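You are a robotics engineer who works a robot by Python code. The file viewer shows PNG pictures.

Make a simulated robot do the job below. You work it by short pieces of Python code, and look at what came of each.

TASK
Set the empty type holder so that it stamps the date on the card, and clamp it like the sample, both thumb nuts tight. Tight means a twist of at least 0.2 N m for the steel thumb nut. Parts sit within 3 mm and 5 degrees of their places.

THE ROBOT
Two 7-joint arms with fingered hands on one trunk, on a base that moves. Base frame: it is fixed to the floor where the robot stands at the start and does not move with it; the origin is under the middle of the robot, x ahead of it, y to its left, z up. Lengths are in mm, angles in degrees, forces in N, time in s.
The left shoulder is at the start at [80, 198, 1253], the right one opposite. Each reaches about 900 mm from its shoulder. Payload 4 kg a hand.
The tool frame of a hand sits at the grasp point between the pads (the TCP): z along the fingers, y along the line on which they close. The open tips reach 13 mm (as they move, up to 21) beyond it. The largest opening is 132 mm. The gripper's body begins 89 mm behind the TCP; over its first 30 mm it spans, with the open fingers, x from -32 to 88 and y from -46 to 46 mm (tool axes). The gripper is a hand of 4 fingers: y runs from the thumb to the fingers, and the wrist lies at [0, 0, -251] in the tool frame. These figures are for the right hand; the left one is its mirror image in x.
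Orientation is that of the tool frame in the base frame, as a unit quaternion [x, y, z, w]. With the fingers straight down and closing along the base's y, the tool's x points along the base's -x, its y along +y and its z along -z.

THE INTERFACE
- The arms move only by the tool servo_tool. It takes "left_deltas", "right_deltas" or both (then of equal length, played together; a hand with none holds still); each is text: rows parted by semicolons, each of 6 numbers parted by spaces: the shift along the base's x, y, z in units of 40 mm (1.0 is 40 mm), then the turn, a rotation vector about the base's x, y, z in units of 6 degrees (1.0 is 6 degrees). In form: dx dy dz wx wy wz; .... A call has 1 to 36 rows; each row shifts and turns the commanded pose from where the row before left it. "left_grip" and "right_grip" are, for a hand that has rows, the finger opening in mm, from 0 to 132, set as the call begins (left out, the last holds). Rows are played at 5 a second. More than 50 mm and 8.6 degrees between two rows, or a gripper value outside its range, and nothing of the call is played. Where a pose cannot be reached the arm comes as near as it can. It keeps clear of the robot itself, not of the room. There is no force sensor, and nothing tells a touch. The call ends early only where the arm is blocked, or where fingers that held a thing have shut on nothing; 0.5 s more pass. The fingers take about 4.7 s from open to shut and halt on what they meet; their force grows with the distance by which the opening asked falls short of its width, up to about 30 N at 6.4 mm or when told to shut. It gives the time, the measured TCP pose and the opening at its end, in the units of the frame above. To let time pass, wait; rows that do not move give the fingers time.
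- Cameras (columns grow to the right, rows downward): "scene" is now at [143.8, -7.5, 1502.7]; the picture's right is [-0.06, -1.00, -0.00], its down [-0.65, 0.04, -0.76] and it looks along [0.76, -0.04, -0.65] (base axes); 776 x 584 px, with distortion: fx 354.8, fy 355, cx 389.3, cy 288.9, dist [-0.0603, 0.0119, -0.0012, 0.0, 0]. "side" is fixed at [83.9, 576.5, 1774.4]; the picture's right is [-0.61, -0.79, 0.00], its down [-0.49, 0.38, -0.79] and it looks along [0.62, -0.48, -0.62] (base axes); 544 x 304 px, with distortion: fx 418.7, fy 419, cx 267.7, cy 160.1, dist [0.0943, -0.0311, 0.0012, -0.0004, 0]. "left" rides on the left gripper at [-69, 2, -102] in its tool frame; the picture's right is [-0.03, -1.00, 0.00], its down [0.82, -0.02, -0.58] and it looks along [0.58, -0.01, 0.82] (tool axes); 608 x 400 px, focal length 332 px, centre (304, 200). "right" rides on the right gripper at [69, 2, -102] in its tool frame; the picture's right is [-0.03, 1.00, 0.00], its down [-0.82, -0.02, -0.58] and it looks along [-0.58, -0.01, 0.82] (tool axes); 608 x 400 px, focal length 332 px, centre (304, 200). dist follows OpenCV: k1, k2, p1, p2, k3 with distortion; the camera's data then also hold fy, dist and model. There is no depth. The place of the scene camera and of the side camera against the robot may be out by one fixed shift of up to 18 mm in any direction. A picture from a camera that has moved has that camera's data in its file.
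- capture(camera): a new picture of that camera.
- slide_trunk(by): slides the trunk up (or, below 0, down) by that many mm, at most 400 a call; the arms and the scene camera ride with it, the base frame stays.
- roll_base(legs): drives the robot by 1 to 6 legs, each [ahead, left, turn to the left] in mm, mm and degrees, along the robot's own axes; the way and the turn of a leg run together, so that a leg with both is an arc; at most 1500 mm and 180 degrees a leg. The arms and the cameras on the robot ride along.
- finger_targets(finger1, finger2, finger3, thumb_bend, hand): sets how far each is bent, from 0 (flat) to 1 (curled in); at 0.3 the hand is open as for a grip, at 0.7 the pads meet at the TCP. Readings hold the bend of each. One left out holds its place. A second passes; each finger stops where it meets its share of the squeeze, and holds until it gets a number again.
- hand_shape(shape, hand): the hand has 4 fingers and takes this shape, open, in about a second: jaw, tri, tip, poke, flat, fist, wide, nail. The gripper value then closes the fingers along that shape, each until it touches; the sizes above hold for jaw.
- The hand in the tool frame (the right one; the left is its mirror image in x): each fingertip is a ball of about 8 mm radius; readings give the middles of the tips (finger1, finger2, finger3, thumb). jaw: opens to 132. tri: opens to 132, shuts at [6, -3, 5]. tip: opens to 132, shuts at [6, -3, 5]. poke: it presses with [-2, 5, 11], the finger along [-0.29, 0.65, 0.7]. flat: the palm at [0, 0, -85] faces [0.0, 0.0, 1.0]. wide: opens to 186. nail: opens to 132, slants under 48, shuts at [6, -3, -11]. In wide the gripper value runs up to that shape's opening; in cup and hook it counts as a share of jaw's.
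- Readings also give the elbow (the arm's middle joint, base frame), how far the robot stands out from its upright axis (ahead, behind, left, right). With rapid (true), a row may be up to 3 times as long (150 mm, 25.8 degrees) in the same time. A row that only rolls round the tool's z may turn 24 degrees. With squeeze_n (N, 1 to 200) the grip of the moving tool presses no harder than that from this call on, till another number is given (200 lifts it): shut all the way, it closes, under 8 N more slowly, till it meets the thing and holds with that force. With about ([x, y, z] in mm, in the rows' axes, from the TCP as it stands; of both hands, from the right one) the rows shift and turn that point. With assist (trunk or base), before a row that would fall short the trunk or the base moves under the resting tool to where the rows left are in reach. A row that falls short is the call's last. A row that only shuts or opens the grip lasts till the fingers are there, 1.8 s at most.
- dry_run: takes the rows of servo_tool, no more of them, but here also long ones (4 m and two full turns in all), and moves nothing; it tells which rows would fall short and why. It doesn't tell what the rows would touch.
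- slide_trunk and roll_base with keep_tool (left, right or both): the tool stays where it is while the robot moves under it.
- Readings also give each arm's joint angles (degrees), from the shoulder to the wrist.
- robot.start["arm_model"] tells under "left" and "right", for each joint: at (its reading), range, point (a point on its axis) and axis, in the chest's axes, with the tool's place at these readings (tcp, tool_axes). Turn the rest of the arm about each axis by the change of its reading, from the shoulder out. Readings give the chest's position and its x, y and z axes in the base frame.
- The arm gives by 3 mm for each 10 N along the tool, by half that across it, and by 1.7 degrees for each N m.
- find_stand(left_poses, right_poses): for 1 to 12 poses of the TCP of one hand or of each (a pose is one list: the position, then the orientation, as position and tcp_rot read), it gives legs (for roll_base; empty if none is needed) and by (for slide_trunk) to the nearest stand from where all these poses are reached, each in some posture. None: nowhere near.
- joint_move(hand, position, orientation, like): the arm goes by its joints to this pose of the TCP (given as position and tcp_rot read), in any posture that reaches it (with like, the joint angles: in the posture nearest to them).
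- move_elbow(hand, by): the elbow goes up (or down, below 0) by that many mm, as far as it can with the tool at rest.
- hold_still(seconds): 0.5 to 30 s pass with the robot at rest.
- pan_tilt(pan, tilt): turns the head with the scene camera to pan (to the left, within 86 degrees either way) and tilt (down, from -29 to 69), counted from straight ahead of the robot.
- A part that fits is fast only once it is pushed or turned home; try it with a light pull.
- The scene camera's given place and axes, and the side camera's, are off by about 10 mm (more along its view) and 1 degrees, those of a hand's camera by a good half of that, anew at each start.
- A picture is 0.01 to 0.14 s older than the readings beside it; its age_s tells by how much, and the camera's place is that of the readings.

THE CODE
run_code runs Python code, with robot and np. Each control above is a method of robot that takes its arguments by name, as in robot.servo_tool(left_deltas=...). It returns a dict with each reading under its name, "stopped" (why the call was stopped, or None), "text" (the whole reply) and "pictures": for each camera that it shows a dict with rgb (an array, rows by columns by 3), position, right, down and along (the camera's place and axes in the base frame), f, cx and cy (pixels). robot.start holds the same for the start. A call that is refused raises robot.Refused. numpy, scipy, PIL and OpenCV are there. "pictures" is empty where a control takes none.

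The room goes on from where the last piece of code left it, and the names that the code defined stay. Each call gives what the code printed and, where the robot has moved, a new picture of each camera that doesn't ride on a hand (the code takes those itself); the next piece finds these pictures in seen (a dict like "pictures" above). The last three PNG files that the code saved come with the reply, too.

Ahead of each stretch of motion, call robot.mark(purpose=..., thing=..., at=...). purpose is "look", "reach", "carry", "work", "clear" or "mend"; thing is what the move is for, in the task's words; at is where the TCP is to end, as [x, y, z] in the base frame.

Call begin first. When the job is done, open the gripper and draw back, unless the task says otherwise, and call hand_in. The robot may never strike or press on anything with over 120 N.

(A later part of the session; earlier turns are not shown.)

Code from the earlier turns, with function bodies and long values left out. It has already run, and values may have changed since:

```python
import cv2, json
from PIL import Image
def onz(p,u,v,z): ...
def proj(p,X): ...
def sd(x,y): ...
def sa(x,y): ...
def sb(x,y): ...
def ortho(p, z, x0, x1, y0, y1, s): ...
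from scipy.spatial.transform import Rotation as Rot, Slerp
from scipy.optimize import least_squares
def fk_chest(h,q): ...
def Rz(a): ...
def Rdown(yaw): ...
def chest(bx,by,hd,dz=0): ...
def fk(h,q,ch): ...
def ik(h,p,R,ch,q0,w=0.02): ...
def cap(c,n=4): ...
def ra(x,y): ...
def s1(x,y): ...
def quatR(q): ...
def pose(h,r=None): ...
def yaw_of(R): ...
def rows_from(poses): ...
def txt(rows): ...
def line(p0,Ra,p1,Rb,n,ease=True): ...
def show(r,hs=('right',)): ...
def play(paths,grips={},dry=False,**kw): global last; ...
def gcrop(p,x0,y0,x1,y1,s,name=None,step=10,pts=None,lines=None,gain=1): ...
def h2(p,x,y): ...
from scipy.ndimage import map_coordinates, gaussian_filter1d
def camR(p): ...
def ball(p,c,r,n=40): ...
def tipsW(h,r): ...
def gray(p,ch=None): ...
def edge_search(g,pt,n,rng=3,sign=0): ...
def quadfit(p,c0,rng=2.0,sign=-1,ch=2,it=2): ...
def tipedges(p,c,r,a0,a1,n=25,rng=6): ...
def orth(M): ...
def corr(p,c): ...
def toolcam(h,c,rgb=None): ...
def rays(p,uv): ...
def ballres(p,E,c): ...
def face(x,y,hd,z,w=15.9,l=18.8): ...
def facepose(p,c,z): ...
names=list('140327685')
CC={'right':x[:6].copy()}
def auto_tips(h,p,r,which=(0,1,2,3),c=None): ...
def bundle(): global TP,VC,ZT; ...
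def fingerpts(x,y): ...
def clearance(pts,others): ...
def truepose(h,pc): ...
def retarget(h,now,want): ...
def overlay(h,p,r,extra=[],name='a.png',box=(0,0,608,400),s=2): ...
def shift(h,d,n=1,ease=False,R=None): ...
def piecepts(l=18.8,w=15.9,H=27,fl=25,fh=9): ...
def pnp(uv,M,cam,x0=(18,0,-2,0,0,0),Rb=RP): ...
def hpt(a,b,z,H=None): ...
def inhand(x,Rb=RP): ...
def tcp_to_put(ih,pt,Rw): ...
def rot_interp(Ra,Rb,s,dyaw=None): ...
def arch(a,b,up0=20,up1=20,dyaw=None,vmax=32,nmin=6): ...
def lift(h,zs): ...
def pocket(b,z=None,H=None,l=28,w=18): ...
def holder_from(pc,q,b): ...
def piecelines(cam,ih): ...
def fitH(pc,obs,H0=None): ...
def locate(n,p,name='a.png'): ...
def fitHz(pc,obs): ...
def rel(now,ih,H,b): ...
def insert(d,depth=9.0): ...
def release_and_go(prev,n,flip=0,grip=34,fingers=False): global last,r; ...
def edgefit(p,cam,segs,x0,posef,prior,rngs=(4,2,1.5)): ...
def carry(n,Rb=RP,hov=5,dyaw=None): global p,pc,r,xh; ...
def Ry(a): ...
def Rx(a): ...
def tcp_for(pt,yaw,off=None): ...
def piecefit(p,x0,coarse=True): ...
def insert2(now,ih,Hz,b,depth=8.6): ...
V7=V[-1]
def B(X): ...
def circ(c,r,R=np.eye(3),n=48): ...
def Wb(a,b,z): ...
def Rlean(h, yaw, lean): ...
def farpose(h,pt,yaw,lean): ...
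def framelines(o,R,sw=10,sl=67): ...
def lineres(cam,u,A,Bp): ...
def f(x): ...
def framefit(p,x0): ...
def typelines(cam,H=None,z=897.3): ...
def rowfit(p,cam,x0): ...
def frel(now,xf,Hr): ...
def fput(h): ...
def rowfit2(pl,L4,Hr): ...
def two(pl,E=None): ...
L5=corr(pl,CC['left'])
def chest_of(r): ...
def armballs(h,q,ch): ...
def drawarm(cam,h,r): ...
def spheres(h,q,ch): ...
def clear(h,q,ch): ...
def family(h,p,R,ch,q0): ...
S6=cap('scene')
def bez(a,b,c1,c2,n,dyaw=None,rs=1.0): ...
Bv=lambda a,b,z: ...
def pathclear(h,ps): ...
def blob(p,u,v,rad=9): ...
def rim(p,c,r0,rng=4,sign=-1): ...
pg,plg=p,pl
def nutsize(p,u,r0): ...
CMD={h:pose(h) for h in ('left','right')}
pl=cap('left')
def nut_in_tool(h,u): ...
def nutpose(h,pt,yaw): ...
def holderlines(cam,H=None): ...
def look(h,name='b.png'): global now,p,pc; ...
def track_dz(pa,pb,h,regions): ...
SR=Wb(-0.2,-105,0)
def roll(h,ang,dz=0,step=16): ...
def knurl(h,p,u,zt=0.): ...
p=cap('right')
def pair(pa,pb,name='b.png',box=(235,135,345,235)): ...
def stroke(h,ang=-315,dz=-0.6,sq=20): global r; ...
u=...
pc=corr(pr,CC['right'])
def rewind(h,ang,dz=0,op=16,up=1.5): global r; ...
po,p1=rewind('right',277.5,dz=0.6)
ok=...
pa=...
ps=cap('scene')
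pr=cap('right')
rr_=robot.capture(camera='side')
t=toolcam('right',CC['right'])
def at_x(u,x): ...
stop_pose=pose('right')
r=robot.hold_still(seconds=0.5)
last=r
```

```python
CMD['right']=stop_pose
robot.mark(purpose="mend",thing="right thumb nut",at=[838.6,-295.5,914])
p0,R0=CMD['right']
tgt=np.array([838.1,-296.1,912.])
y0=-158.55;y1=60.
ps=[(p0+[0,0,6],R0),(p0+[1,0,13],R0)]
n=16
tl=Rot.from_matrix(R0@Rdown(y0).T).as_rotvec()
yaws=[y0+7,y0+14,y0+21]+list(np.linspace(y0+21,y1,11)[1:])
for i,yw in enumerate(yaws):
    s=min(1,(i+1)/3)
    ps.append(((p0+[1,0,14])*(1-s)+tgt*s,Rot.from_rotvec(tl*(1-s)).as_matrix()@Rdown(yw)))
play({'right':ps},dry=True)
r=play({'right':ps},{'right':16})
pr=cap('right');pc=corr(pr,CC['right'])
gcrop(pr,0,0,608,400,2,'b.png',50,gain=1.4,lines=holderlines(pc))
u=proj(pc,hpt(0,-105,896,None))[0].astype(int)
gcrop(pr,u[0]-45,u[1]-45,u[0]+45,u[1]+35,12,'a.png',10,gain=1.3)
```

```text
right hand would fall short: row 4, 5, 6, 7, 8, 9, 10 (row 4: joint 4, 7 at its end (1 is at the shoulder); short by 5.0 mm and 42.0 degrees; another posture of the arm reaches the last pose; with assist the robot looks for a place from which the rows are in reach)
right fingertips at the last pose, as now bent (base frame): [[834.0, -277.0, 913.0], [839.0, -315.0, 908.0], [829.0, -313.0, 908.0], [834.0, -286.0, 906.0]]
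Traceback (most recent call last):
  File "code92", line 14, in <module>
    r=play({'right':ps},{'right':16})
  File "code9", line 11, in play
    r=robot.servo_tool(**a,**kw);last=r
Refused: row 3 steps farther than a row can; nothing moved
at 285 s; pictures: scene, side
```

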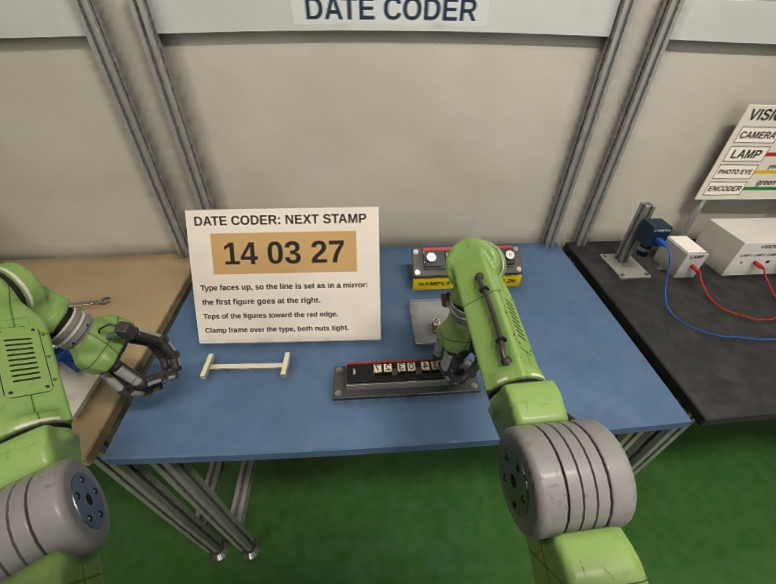

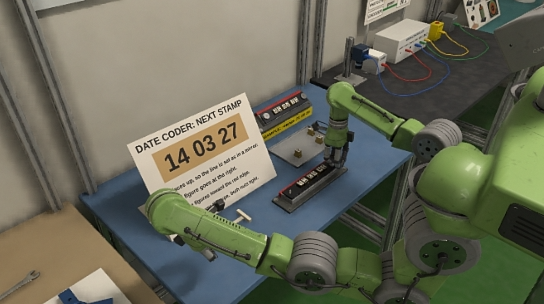

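```python
import types
used={}
for k,v in list(globals().items()):
    if isinstance(v,types.FunctionType) and v.__globals__ is globals():
        def names(c):
            s_=set(c.co_names)
            for cc in c.co_consts:
                if isinstance(cc,types.CodeType): s_|=names(cc)
            return s_
        for nm in names(v.__code__):
            if nm in globals() and not callable(globals()[nm]) and not isinstance(globals()[nm],types.ModuleType): used.setdefault(nm,[]).append(k)
print(used)
```

```text
{'D': ['sd'], 'S': ['sa', 'sb'], 'AM': ['fk_chest', 'ik', 'armballs', 'family'], 'T': ['fk_chest', 'fk', 'ik', 'yaw_of', 'rows_from', 'line', 'play', 'tipsW', 'corr', 'f', 'bundle', 'truepose', 'retarget', 'pnp', 'tcp_to_put', 'rot_interp', 'piecelines', 'locate', 'piecefit', 'circ', 'framefit', 'rowfit', 'rowfit2', 'chest_of', 'family', 'knurl'], 'R0': ['Rdown', 'yaw_of', 'tcp_for', 'Rlean'], 'x': ['ik', 'bundle', 'pnp', 'fitH', 'fitHz', 'edgefit', 'family', 'track_dz'], 'robot': ['cap', 'play', 'release_and_go', 'carry'], 'V': ['ra', 'bundle', 'release_and_go'], 'S1': ['s1'], 'last': ['pose', 'play', 'release_and_go', 'pathclear'], 'CMD': ['play', 'retarget', 'shift', 'lift', 'insert', 'release_and_go', 'look', 'roll', 'rewind', 'stroke'], 'MN': ['toolcam'], 'CC': ['f', 'auto_tips', 'bundle', 'truepose', 'overlay', 'locate', 'release_and_go', 'carry', 'nut_in_tool', 'look', 'track_dz', 'knurl', 'stroke'], 'PIN': ['tcp_for'], 'LEAN': ['tcp_for'], 'Q': ['bundle'], 'TIPOBS': ['bundle'], 'ZT': ['bundle', 'clearance', 'locate', 'release_and_go'], 'TP': ['bundle', 'clearance', 'locate', 'release_and_go'], 'VC': ['bundle'], 'HP': ['hpt', 'fitH', 'fitHz', 'carry', 'B', 'typelines', 'Bv'], 'ZH': ['pocket', 'holder_from', 'fitH', 'rel', 'fitHz', 'carry'], 'PD': ['piecelines',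 'piecefit'], 'BIAS': ['release_and_go', 'carry'], 'r': ['release_and_go', 'carry', 'rewind', 'stroke'], 'rest': ['release_and_go'], 'tc': ['piecefit', 'carry'], 'xh': ['carry'], 'p': ['carry', 'look'], 'POS': ['carry', 'typelines', 'rowfit', 'rowfit2'], 'pc': ['carry', 'look'], 'PF': ['farpose', 'nut_in_tool'], 'RFR': ['framefit', 'frel', 'fput'], 'tcl': ['framefit'], 'Hr': ['fput'], 'now': ['fput', 'look'], 'xf': ['fput'], 'OBS': ['clear'], 'NAX': ['nut_in_tool', 'nutpose'], 'NUT': ['nutpose', 'look', 'track_dz'], 'LR': ['nutpose'], 'LL': ['nutpose'], 't': ['at_x']}
at 285 s; pictures: none, as the robot has not moved
```

```python
R0=np.diag([-1.,1,-1])
print(yaw_of(stop_pose[1]))
pS,RS=CMD['right']
tgt=np.array([838.1,-296.1,912.])
ya=-158.55;yb=60.
pp=[(pS+[0,0,6],RS),(pS+[1,0,13],RS)]
tl=Rot.from_matrix(RS@Rdown(ya).T).as_rotvec()
yaws=[ya+7,ya+14,ya+21]+list(np.linspace(ya+21,yb,11)[1:])
for i,yw in enumerate(yaws):
    s_=min(1,(i+1)/3)
    pp.append(((pS+[1,0,14])*(1-s_)+tgt*s_,Rot.from_rotvec(tl*(1-s_)).as_matrix()@Rdown(yw)))
d_=play({'right':pp},dry=True)
if 'fall short' not in d_['text']:
    r=play({'right':pp},{'right':16})
    pr=cap('right');pc=corr(pr,CC['right'])
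    gcrop(pr,0,0,608,400,2,'b.png',50,gain=1.4,lines=holderlines(pc))
    u=proj(pc,hpt(0,-105,896,None))[0].astype(int)
    gcrop(pr,u[0]-45,u[1]-45,u[0]+45,u[1]+35,12,'a.png',10,gain=1.3)
```

```text
-158.54939609336992
every row is in reach
right fingertips at the last pose, as now bent (base frame): [[834.0, -315.0, 913.0], [843.0, -279.0, 907.0], [851.0, -283.0, 907.0], [836.0, -307.0, 906.0]]
t 291.4 stopped None chest [243.4, -172.8, 1239.2]
right [ 837.2 -297.9  910.7] yaw 60.10 tilt [-0.45 -0.13] w 15.0 
  tips [[18.6, 16.4, 4.9], [-18.1, 16.2, 5.4], [-18.9, -16.2, 5.0], [17.7, -15.8, 6.0]] bend [0.65, 0.65, 0.65, 0.66] 
  q [-0.8, 10.8, 69.2, 32.6, 60.4, -148.3, -82.4]
  err right [-0.9 -1.8 -1.3] [-0.13  0.45  0.1 ]
at 293 s; pictures: scene, side, b.png, a.png
```

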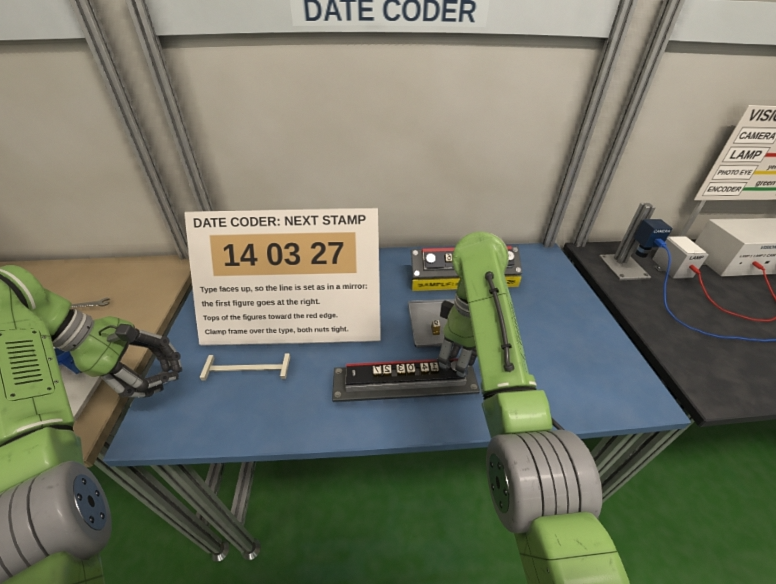

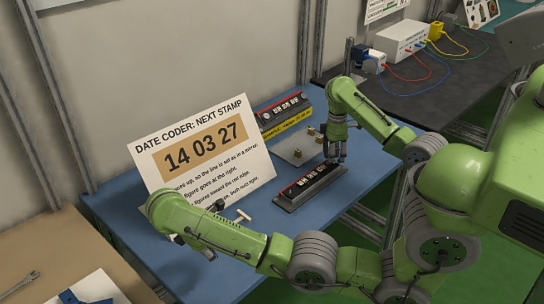

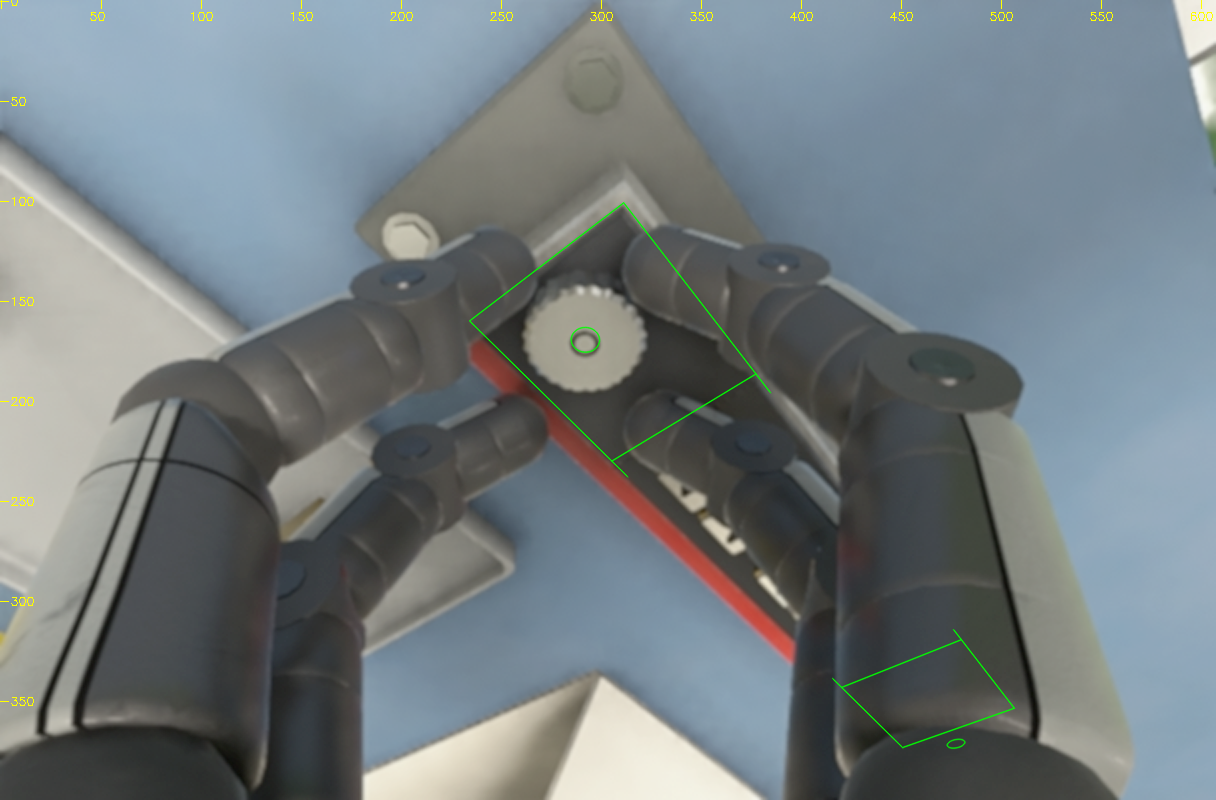

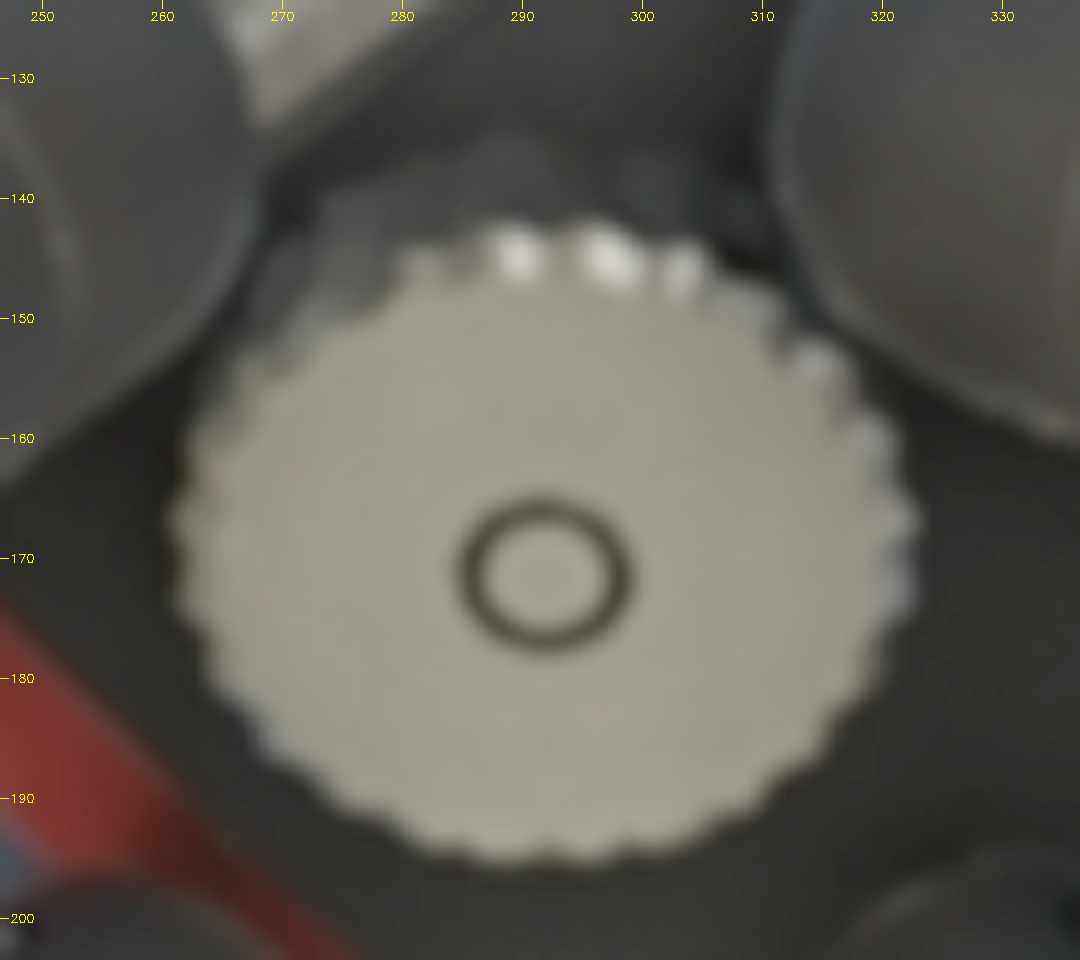

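```python
pics={k:v for k,v in globals().items() if isinstance(v,dict) and 'rgb' in v}
for k,v in pics.items(): print(k,v['rgb'].shape,np.round(v['position']),np.round(v['along'],2))
R4=pr;R3a=p1;R3b=pa
pl=cap('left')
gcrop(pl,240,160,390,290,8,'a.png',10,gain=1.4)
def ringfit(p,u0):
    g=cv2.cvtColor(p['rgb'],cv2.COLOR_RGB2GRAY).astype(float)
    x0,y0=int(u0[0])-12,int(u0[1])-11;G=g[y0:y0+23,x0:x0+25];Y,X=np.mgrid[y0:y0+23,x0:x0+25]
    from scipy.special import erf
    def disc(cx,cy,r_,e,sg): return .5-.5*erf((np.hypot(X-cx,(Y-cy)/e)-r_)/sg/1.414)
    def f_(z): return (z[7]+z[10]*(X-z[0])+z[11]*(Y-z[1])+(z[8]-z[7])*disc(z[0],z[1],z[2],.86,z[6])+(z[9]-z[8])*disc(z[0]+z[3],z[1]+z[4],z[5],.86,z[6])-G).ravel().tolist()+[(z[8]-30)*.5]
    s_=least_squares(f_,[u0[0],u0[1],7.5,0,0,5.5,.7,G[0,0],30,G[11,12],0,0]);return s_.x.round(2),np.sqrt(np.mean(s_.fun**2)).round(1)
print(ringfit(R4,(292,171.5)));print(ringfit(R3a,(291,184)));print(ringfit(R3b,(290,184)))
```

```text
S (584, 776, 3) [ 144.   -8. 1503.] [ 0.76 -0.04 -0.65]
Rr (400, 608, 3) [ 470. -334. 1088.] [ 0.58 -0.01 -0.82]
D (304, 544, 3) [  84.  576. 1774.] [ 0.62 -0.48 -0.62]
p (400, 608, 3) [ 907. -286. 1002.] [-0.58 -0.07 -0.81]
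pl (400, 608, 3) [ 712.  221. 1076.] [ 0.22  0.14 -0.97]
S1 (584, 776, 3) [ 459. -139. 1502.] [ 0.76  0.05 -0.65]
D1 (304, 544, 3) [  84.  576. 1774.] [ 0.62 -0.48 -0.62]
pr (400, 608, 3) [ 802. -356. 1013.] [ 0.3   0.49 -0.82]
S2 (584, 776, 3) [ 457. -137. 1506.] [ 0.76  0.05 -0.65]
Traceback (most recent call last):
  File "code95", line 2, in <module>
    for k,v in pics.items(): print(k,v['rgb'].shape,np.round(v['position']),np.round(v['along'],2))
                                     ^^^^^^^^^^^^^^
AttributeError: 'NoneType' object has no attribute 'shape'
at 293 s; pictures: none, as the robot has not moved
```

```python
pics={k:v for k,v in globals().items() if isinstance(v,dict) and v.get('rgb') is not None}
for k,v in pics.items(): print(k,v['rgb'].shape,np.round(v['position']),np.round(v['along'],2))
R4=pr;R3a=p1;R3b=pa
pl2=cap('left')
gcrop(pl2,240,160,390,290,8,'a.png',10,gain=1.4)
def ringfit(p,u0):
    g=cv2.cvtColor(p['rgb'],cv2.COLOR_RGB2GRAY).astype(float)
    x0,y0=int(u0[0])-12,int(u0[1])-11;G=g[y0:y0+23,x0:x0+25];Y,X=np.mgrid[y0:y0+23,x0:x0+25]
    from scipy.special import erf
    def disc(cx,cy,r_,e,sg): return .5-.5*erf((np.hypot(X-cx,(Y-cy)/e)-r_)/sg/1.414)
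    def f_(z): return (z[7]+z[10]*(X-z[0])+z[11]*(Y-z[1])+(z[8]-z[7])*disc(z[0],z[1],z[2],.86,z[6])+(z[9]-z[8])*disc(z[0]+z[3],z[1]+z[4],z[5],.86,z[6])-G).ravel().tolist()+[(z[8]-30)*.5]
    s_=least_squares(f_,[u0[0],u0[1],7.5,0,0,5.5,.7,G[0,0],30,G[11,12],0,0]);return s_.x.round(2),np.sqrt(np.mean(s_.fun**2)).round(1)
print(ringfit(R4,(292,171.5)));print(ringfit(R3a,(291,184)));print(ringfit(R3b,(290,184)))
```

```text
S (584, 776, 3) [ 144.   -8. 1503.] [ 0.76 -0.04 -0.65]
Rr (400, 608, 3) [ 470. -334. 1088.] [ 0.58 -0.01 -0.82]
D (304, 544, 3) [  84.  576. 1774.] [ 0.62 -0.48 -0.62]
p (400, 608, 3) [ 907. -286. 1002.] [-0.58 -0.07 -0.81]
pl (400, 608, 3) [ 712.  221. 1076.] [ 0.22  0.14 -0.97]
S1 (584, 776, 3) [ 459. -139. 1502.] [ 0.76  0.05 -0.65]
D1 (304, 544, 3) [  84.  576. 1774.] [ 0.62 -0.48 -0.62]
pr (400, 608, 3) [ 802. -356. 1013.] [ 0.3   0.49 -0.82]
S2 (584, 776, 3) [ 457. -137. 1506.] [ 0.76  0.05 -0.65]
L0 (400, 608, 3) [ 881.   -7. 1080.] [-0.57 -0.08 -0.82]
L1 (400, 608, 3) [ 816.  234. 1086.] [ 0.08 -0.57 -0.82]
pc (400, 608, 3) [ 800. -353. 1019.] [ 0.28  0.5  -0.82]
p2 (400, 608, 3) [ 805. -201. 1020.] [ 0.14 -0.57 -0.81]
V7 (400, 608, 3) [ 962. -272. 1002.] [ 0.13  0.57 -0.81]
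VA (400, 608, 3) [ 820.  -80. 1043.] [ 0.03 -0.58 -0.82]
S3 (584, 776, 3) [ 456. -137. 1496.] [ 0.76  0.05 -0.65]
D3 (304, 544, 3) [  84.  576. 1774.] [ 0.62 -0.48 -0.62]
Dc (304, 544, 3) [  80.  563. 1772.] [ 0.63 -0.48 -0.61]
Sc (584, 776, 3) [ 461. -155. 1491.] [ 0.76  0.04 -0.65]
L2 (400, 608, 3) [ 817.  233. 1087.] [ 0.07 -0.57 -0.82]
pcA (400, 608, 3) [ 824.  -81. 1048.] [ 0.04 -0.57 -0.82]
L3 (400, 608, 3) [829. 216. 992.] [ 0.07 -0.57 -0.82]
L3c (400, 608, 3) [828. 215. 993.] [ 0.06 -0.57 -0.82]
pl0 (400, 608, 3) [1129.  260.  998.] [-0.01  0.01 -1.  ]
L4 (400, 608, 3) [ 817. -131.  995.] [ 0.08 -0.56 -0.83]
L5 (400, 608, 3) [ 814. -129. 1041.] [ 0.08 -0.56 -0.83]
S4 (584, 776, 3) [ 457. -140. 1503.] [ 0.76  0.05 -0.65]
R0c (400, 608, 3) [ 471. -330. 1094.] [ 0.57 -0.   -0.82]
L0c (400, 608, 3) [ 579.   75. 1081.] [-0.57 -0.01 -0.82]
S0c (584, 776, 3) [ 144.  -23. 1491.] [ 0.76 -0.05 -0.65]
S4c (584, 776, 3) [ 460. -155. 1491.] [ 0.76  0.04 -0.65]
D4 (304, 544, 3) [  84.  576. 1774.] [ 0.62 -0.48 -0.62]
D4c (304, 544, 3) [  80.  563. 1772.] [ 0.63 -0.48 -0.61]
S5c (584, 776, 3) [ 460. -153. 1487.] [ 0.76  0.04 -0.65]
S6 (584, 776, 3) [ 684.   23. 1499.] [ 0.76  0.04 -0.65]
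S6c (584, 776, 3) [ 686.    7. 1487.] [ 0.76  0.04 -0.65]
cam (400, 608, 3) [1128.  273. 1019.] [-0.01 -0.   -1.  ]
pg (400, 608, 3) [1171.  -44.  998.] [-0.01 -0.02 -1.  ]
plg (400, 608, 3) [1131.  259.  995.] [-0.01  0.01 -1.  ]
Sx (584, 776, 3) [ 384. -162. 1490.] [ 0.76  0.04 -0.65]
Dx (304, 544, 3) [  84.  576. 1774.] [ 0.62 -0.48 -0.62]
pa (400, 608, 3) [ 837. -365. 1000.] [ 0.01  0.58 -0.82]
p1 (400, 608, 3) [ 837. -366. 1001.] [ 0.01  0.58 -0.82]
po (400, 608, 3) [ 907. -307.  999.] [-0.57  0.09 -0.82]
pb (400, 608, 3) [ 888. -264.  999.] [-0.58 -0.2  -0.79]
(array([291.93, 171.53,   7.18,   0.04,  -0.01,   5.24,   0.92, 134.86,  29.87, 138.85,  -0.05,   0.12]), np.float64(2.5))
(array([290.84, 184.42,   7.56,   0.26,  -0.63,   5.71,   1.14,  94.92,  11.81,  94.08,  -0.47,  -0.05]), np.float64(2.9))
(array([289.87, 184.07,   7.74,   0.24,  -0.71,   5.75,   0.94,  86.02,  14.03,  91.7 ,  -0.06,   0.04]), np.float64(3.6))
at 296 s; pictures: a.png
```

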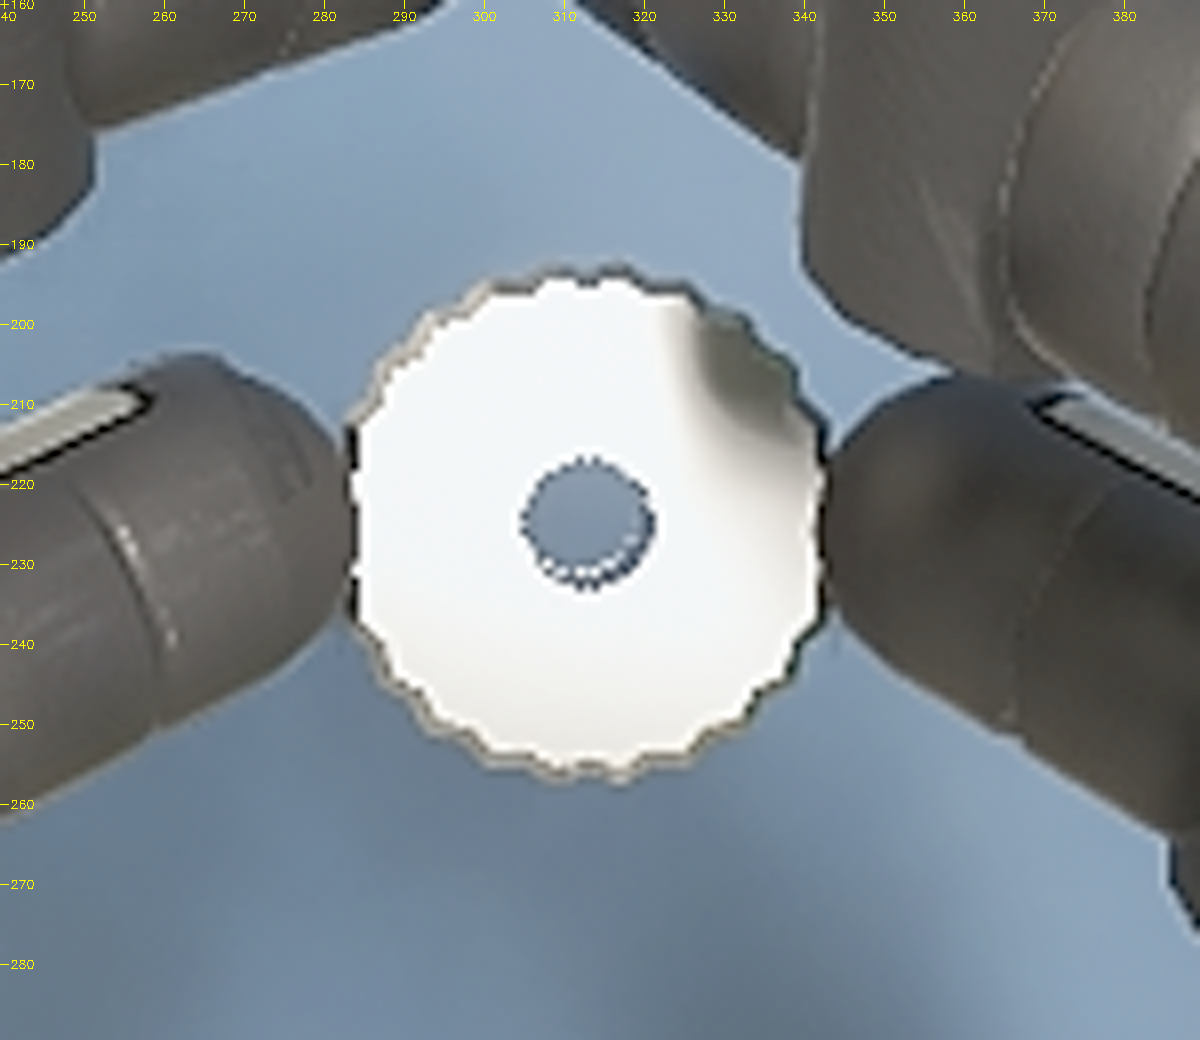

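```python
Image.fromarray(np.vstack([np.hstack([pg['rgb'],V7['rgb']]),np.hstack([p['rgb'],L5['rgb']])])).save('a.png')
print(ringfit(p,(288,181)))
S7=cap('scene',8)
gcrop(S7,400,235,530,300,10,'b.png',gain=1.2)
gcrop(S6,400,280,776,480,3,'c.png',50,gain=1.2)
```

```text
(array([308.63, 174.99, -20.88, -13.2 ,   0.71,   8.85,   1.96, 122.69,  29.96, 152.3 ,   2.68,   3.39]), np.float64(36.0))
at 301 s; pictures: a.png, b.png, c.png
```

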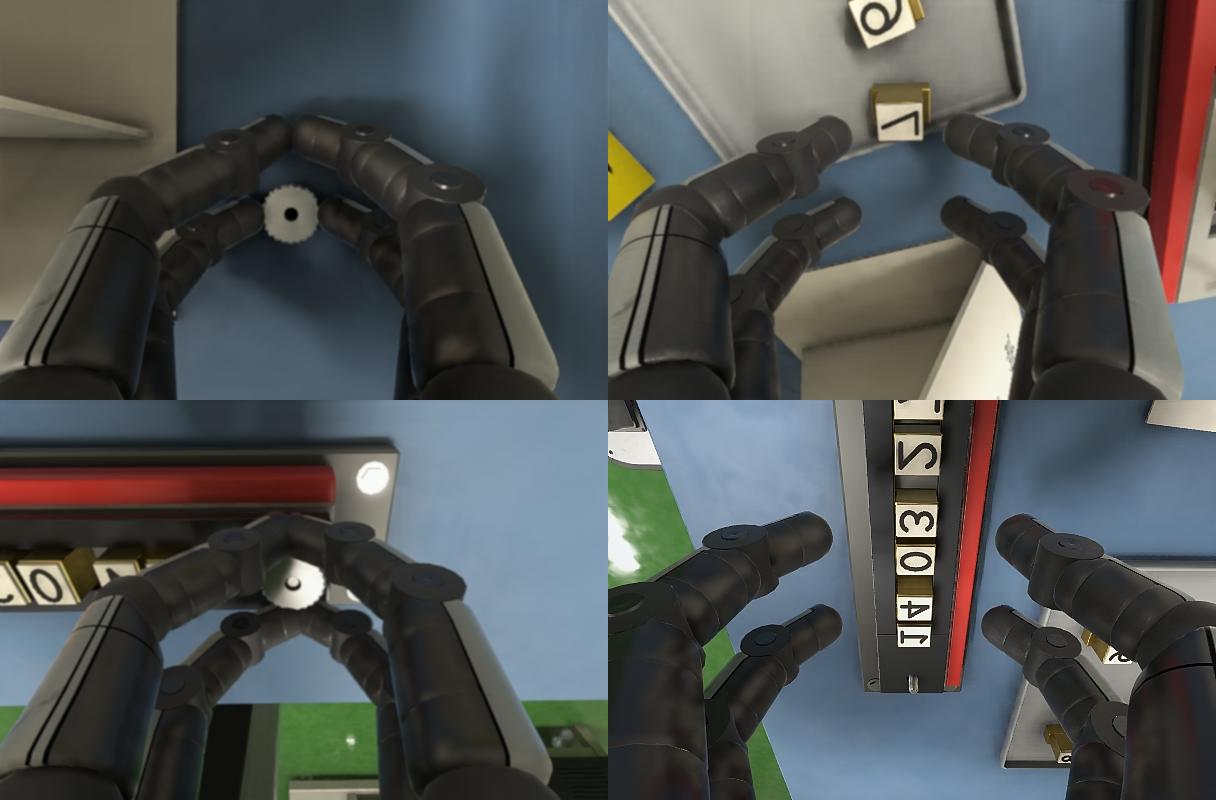

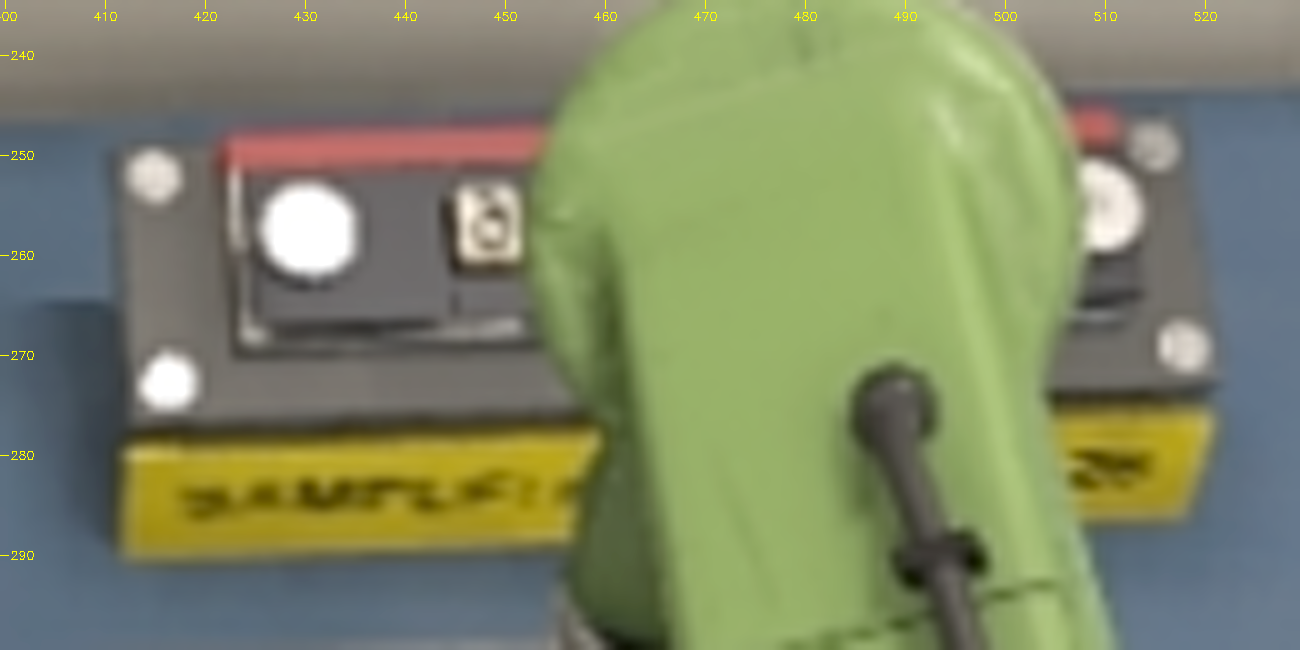

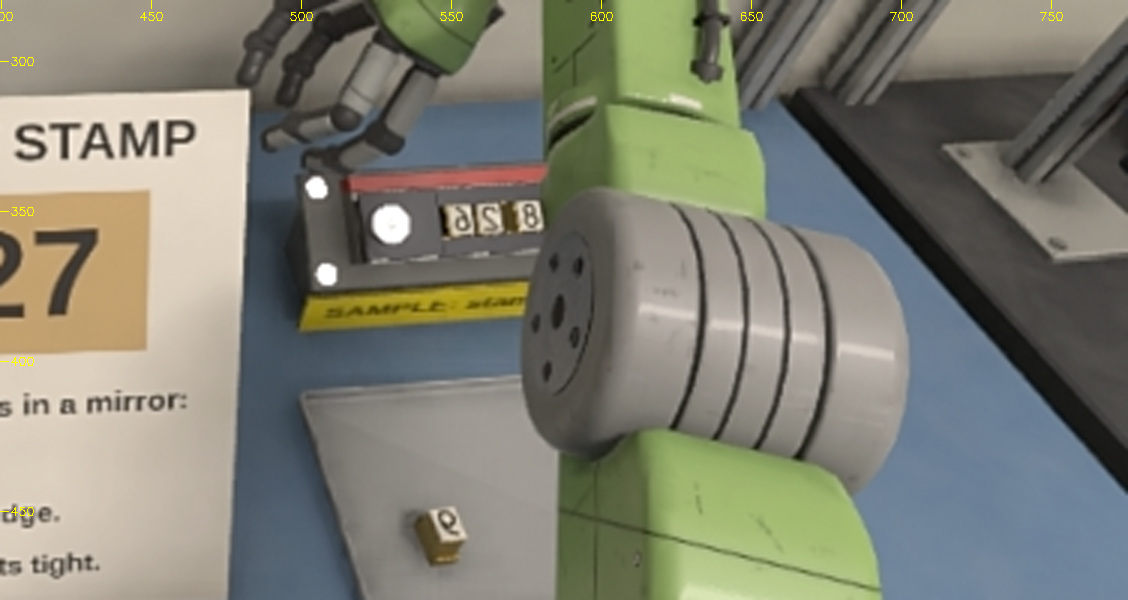

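```python
ST={'right':hpt(0,-105,896,None),'left':hpt(0,105,896,None)};print(ST,SR)
pc=corr(R4,CC['right']);print(onz(pc,291.9,171.5,896),truepose('right',pc)[0],pose('right')[0],CMD['right'][0])
for q_,u_ in ((R3a,(290.8,184.2)),(R3b,(289.9,184)),(po,(289.5,184))):
    c_=corr(q_,CC['right']);print(onz(c_,*u_,896),truepose('right',c_)[0])
NEAR={'right':np.array([18.,0,0]),'left':np.array([-18.,0,0])}
def pinchpose(h,xy,z,yaw):
    R=Rdown(yaw);return np.array([xy[0],xy[1],z])-R@NEAR[h],R
cxy=np.array([838.4,-295.2])
pp=[];n_=11
for i in range(1,n_+1):
    s_=i/n_;yw=60+(-27-60)*s_;R=Rdown(yw);k_=np.clip((s_-.15)/.75,0,1);k_=k_*k_*(3-2*k_)
    z=912+6*min(1,i/2)-6*max(0,(i-8)/3)
    pp.append((np.r_[CMD['right'][0][:2]*(1-s_)+cxy*s_,z]-R@NEAR['right']*k_,R))
pp.append(pinchpose('right',cxy,907,-27))
d_=play({'right':pp+[pinchpose('right',cxy,898,y_) for y_ in np.linspace(-27,-139,15)]},dry=True)
print(pp[-1][0])
```

```text
{'right': array([ 838.45, -294.91,  896.  ]), 'left': array([812.75, -86.49, 896.  ])} [ 838.25 -294.94    0.  ]
[ 839.08 -294.15  896.  ] [ 837.51 -296.51  911.21] [ 837.2 -297.9  910.7] [ 838.1 -296.1  912. ]
[ 838.51 -294.43  896.  ] [ 838.1  -296.37  899.58]
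[ 838.72 -294.95  896.  ] [ 838.06 -295.49  897.56]
[ 837.92 -295.11  896.  ] [ 838.17 -295.96  897.28]
every row is in reach
right fingertips at the last pose, as now bent (base frame): [[848.0, -307.0, 893.0], [821.0, -331.0, 892.0], [800.0, -307.0, 892.0], [827.0, -283.0, 891.0]]
[ 854.44 -303.37  907.  ]
at 303 s; pictures: scene, side
```

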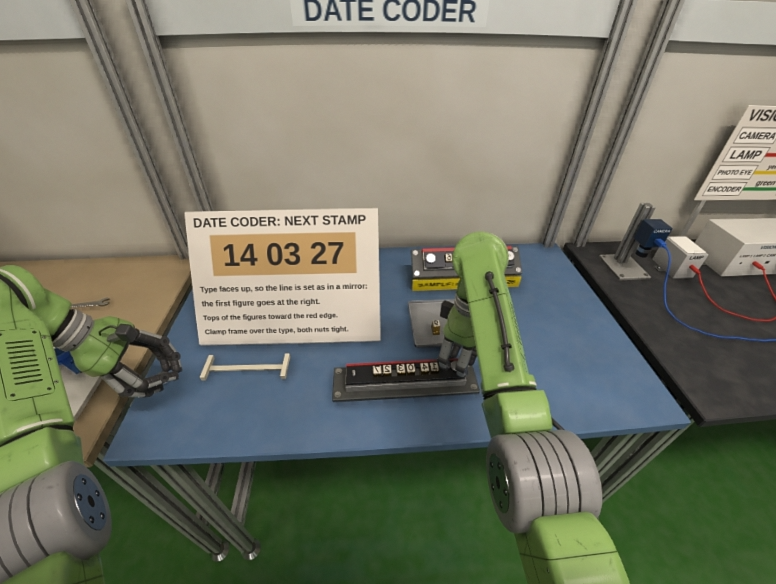

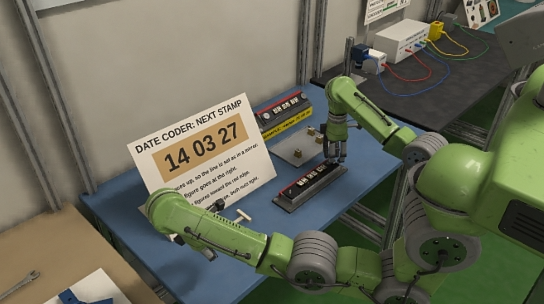

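```python
robot.mark(purpose="reach",thing="right thumb nut",at=[854.4,-303.4,899])
r=play({'right':pp},{'right':34})
def see(h,name='a.png',zt=896):
    p_=cap(h,3);c_=corr(p_,CC[h]);tp=truepose(h,c_)
    u_=proj(c_,ST[h])[0]
    print('true tcp',tp[0],'yaw %.2f'%yaw_of(tp[1]),'pinch-stud',tp[0]+tp[1]@NEAR[h]-ST[h],'pred px',u_)
    print('balls z',[round((tp[0]+tp[1]@np.array(t_))[2],1) for t_ in last[h+'_fingertips']])
    try:
        x_,e_=ringfit(p_,u_);print('ring',x_[:7],e_,'->',onz(c_,x_[0],x_[1],zt)-ST[h])
    except Exception as e: print(e)
    u_=u_.astype(int)
    gcrop(p_,u_[0]-100,max(0,u_[1]-70),u_[0]+100,u_[1]+70,6,name,10,gain=1.3,lines=holderlines(c_)[:4])
    return p_
q0=see('right')
```

```text
t 306.3 stopped None chest [242.5, -172.8, 1235.0]
right [ 853.1 -304.   907.2] yaw -27.18 tilt [0. 0.] w 32.7 
  tips [[17.8, 25.1, 4.5], [-18.6, 24.6, 4.8], [-18.2, -24.5, 4.2], [18.5, -24.5, 6.8]] bend [0.6, 0.6, 0.6, 0.6] 
  q [0.2, 14.1, 76.8, 15.1, 49.9, -134.3, -6.7]
  err right [-1.34 -0.63  0.2 ] [ 0.    0.   -0.18]
true tcp [ 852.75 -302.81  907.8 ] yaw -26.97 pinch-stud [-1.74  0.26 11.83] pred px [292.22 132.49]
balls z [np.float64(903.3), np.float64(902.9), np.float64(903.7), np.float64(901.1)]
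ring [294.54 135.66   8.04  -0.05  -0.32   6.31   1.06] 5.4 -> [1.57 0.16 0.  ]
at 308 s; pictures: scene, side, a.png
```

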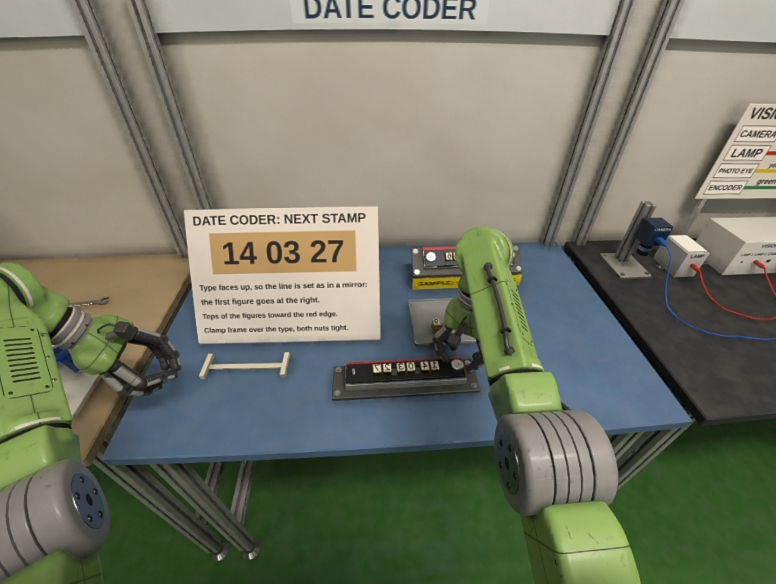

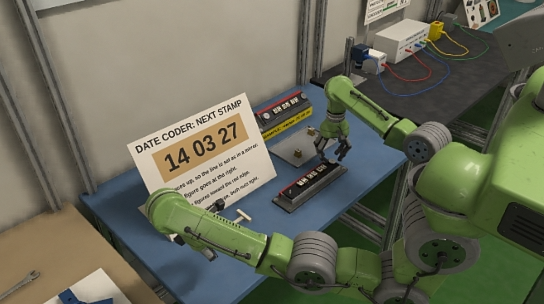

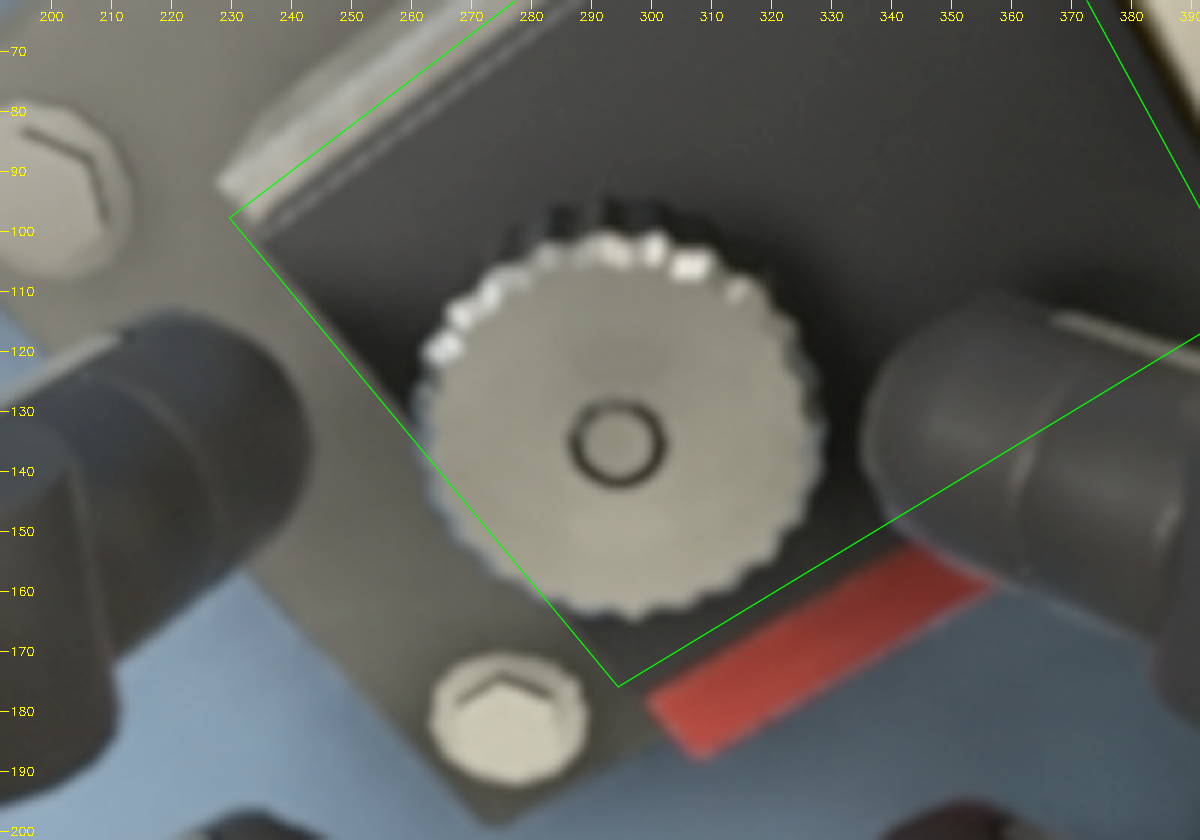

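```python
ST['right'][2]=ST['left'][2]=897.3
cxy=cxy+[2.4,0.2]
r=play({'right':[pinchpose('right',cxy,903,-27),pinchpose('right',cxy,899.6,-27)]})
robot.mark(purpose="work",thing="right thumb nut",at=pinchpose('right',cxy,899.6,-139)[0].round(1).tolist())
r=play({'right':[CMD['right']]},{'right':0},squeeze_n=30)
q1=see('right',zt=897.3)
```

```text
t 310.4 stopped None chest [242.2, -172.8, 1235.1]
right [ 857.2 -302.3  899.2] yaw -26.96 tilt [ 0.11 -0.03] w 32.5 
  tips [[17.3, 23.5, 5.0], [-18.6, 24.6, 4.8], [-18.2, -24.5, 4.2], [18.5, -24.5, 6.8]] bend [0.6, 0.6, 0.6, 0.6] 
  q [0.2, 14.9, 74.8, 15.5, 49.0, -132.9, -7.7]
  err right [ 0.36  0.87 -0.4 ] [-0.03 -0.11  0.04]
t 312.8 stopped None chest [242.4, -172.8, 1235.0]
right [ 856.5 -303.6  900.3] yaw -26.96 tilt [0. 0.] w 15.7 
  tips [[17.7, 17.7, 3.8], [-18.2, 3.3, 2.9], [-18.3, -5.2, 2.9], [18.2, -18.5, 4.3]] bend [0.65, 0.72, 0.72, 0.63] 
  q [0.2, 14.8, 74.7, 15.6, 49.0, -132.9, -7.8]
  err right [-0.34 -0.43  0.7 ] [0.   0.   0.04]
true tcp [ 857.04 -303.53  899.4 ] yaw -26.97 pinch-stud [ 2.55 -0.45  2.12] pred px [287.43 132.8 ]
balls z [np.float64(895.6), np.float64(896.5), np.float64(896.5), np.float64(895.1)]
ring [288.03 137.46   8.64  -0.    -0.29   6.58   1.09] 4.4 -> [ 1.65 -0.68  0.  ]
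at 314 s; pictures: scene, side, a.png
```

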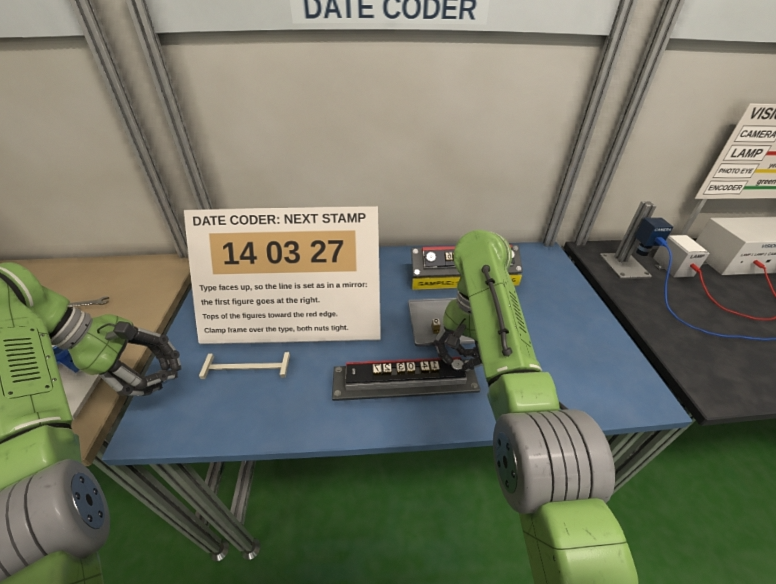

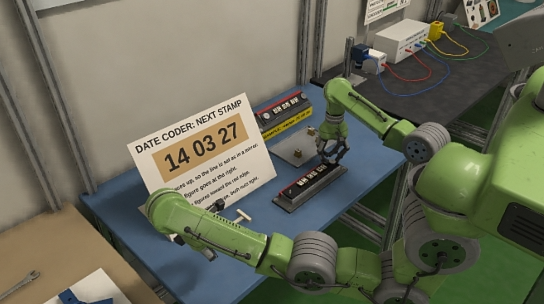

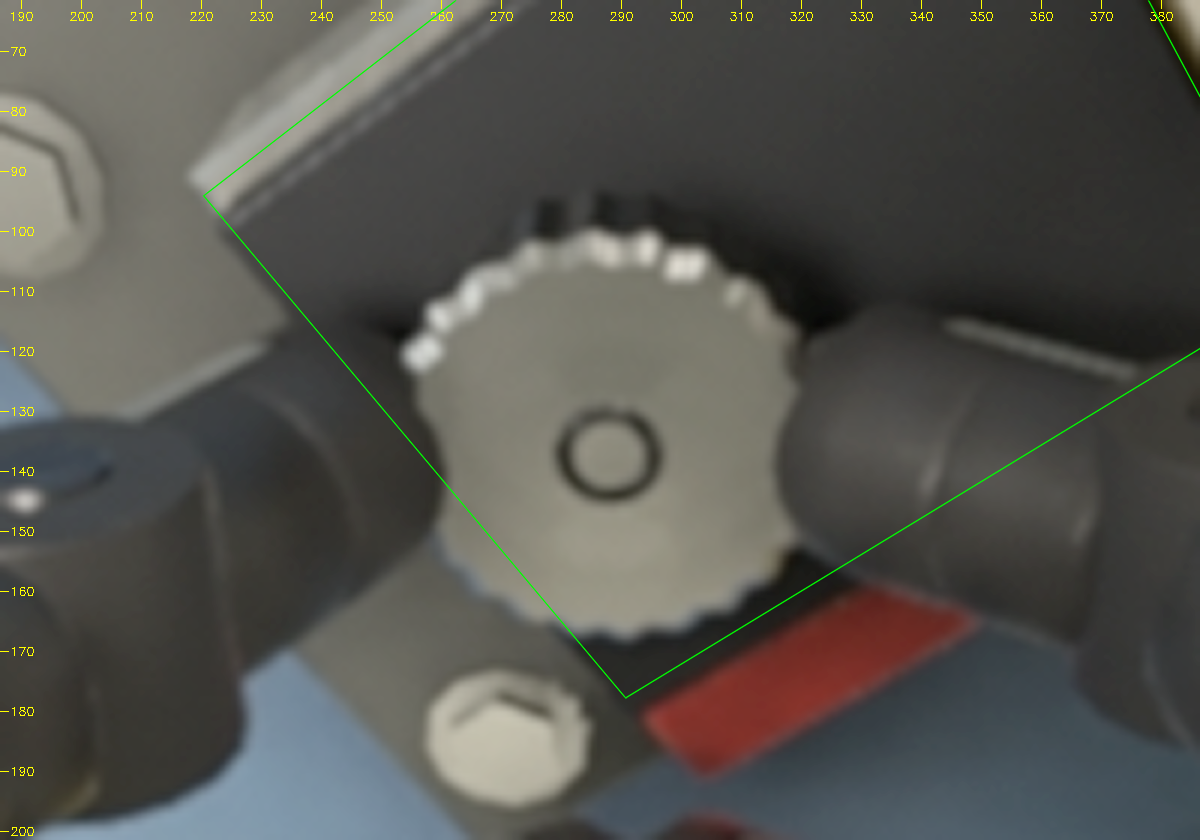

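```python
def phase(h,p_,u_=None):
    "knurl phase in the base frame (deg, mod 15)"
    c_=corr(p_,CC[h])
    if u_ is None: u_=ringfit(p_,proj(c_,ST[h])[0]+[0,2])[0][:2]
    c3=onz(c_,u_[0],u_[1],ST[h][2]);g=gray(p_);va=np.arctan2(c_['along'][1],c_['along'][0])
    a=va+np.radians(np.arange(-55,55,.5))
    pr_=np.mean([map_coordinates(g,proj(c_,c3+np.stack([rr*np.cos(a),rr*np.sin(a),0*a],1)).T[::-1],order=1) for rr in np.arange(10.75,12.6,.25)],0)
    pr_=pr_-gaussian_filter1d(pr_,20);w=np.hanning(len(a));z=(pr_*w*np.exp(-24j*a)).sum()
    return float(round(-np.degrees(np.angle(z))/24%15,1)),float(round(abs(z)/w.sum(),1))
print([phase('right',q_) for q_ in (po,R3a,R3b,R4,q0,q1)])
YW=-27.
def pturn(h,ang,step=7.5,dz=0):
    global YW,r
    n=int(np.ceil(abs(ang)/step-1e-6));z=CMD[h][0][2]
    r=play({h:[pinchpose(h,cxy,z+dz*i/n,YW+ang*i/n) for i in range(1,n+1)]});YW+=ang
pturn('right',-22.5)
q2=see('right',zt=897.3);print(phase('right',q2))
```

```text
[(8.5, 2.5), (9.3, 3.1), (9.7, 1.2), (5.9, 3.7), (6.2, 4.4), (6.1, 4.2)]
t 317.2 stopped None chest [242.8, -171.8, 1232.2]
right [ 850.8 -309.3  898.7] yaw -49.29 tilt [-0.05 -0.1 ] w 15.7 
  tips [[17.7, 17.7, 3.8], [-18.2, 3.3, 2.9], [-18.3, -5.2, 2.9], [18.2, -18.5, 4.3]] bend [0.65, 0.72, 0.72, 0.63] 
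  q [0.7, 13.4, 77.9, 13.5, 48.5, -132.4, 13.7]
  err right [-1.69 -0.61 -0.9 ] [-0.1   0.05  0.21]
true tcp [ 852.73 -308.75  899.14] yaw -49.09 pinch-stud [ 2.49 -0.23  1.83] pred px [284.72 134.94]
balls z [np.float64(895.3), np.float64(896.2), np.float64(896.3), np.float64(894.9)]
ring [287.54 137.9    8.57   0.    -0.35   6.52   1.06] 5.0 -> [ 1.47 -0.25  0.  ]
(14.6, 3.4)
at 319 s; pictures: scene, side, a.png
```

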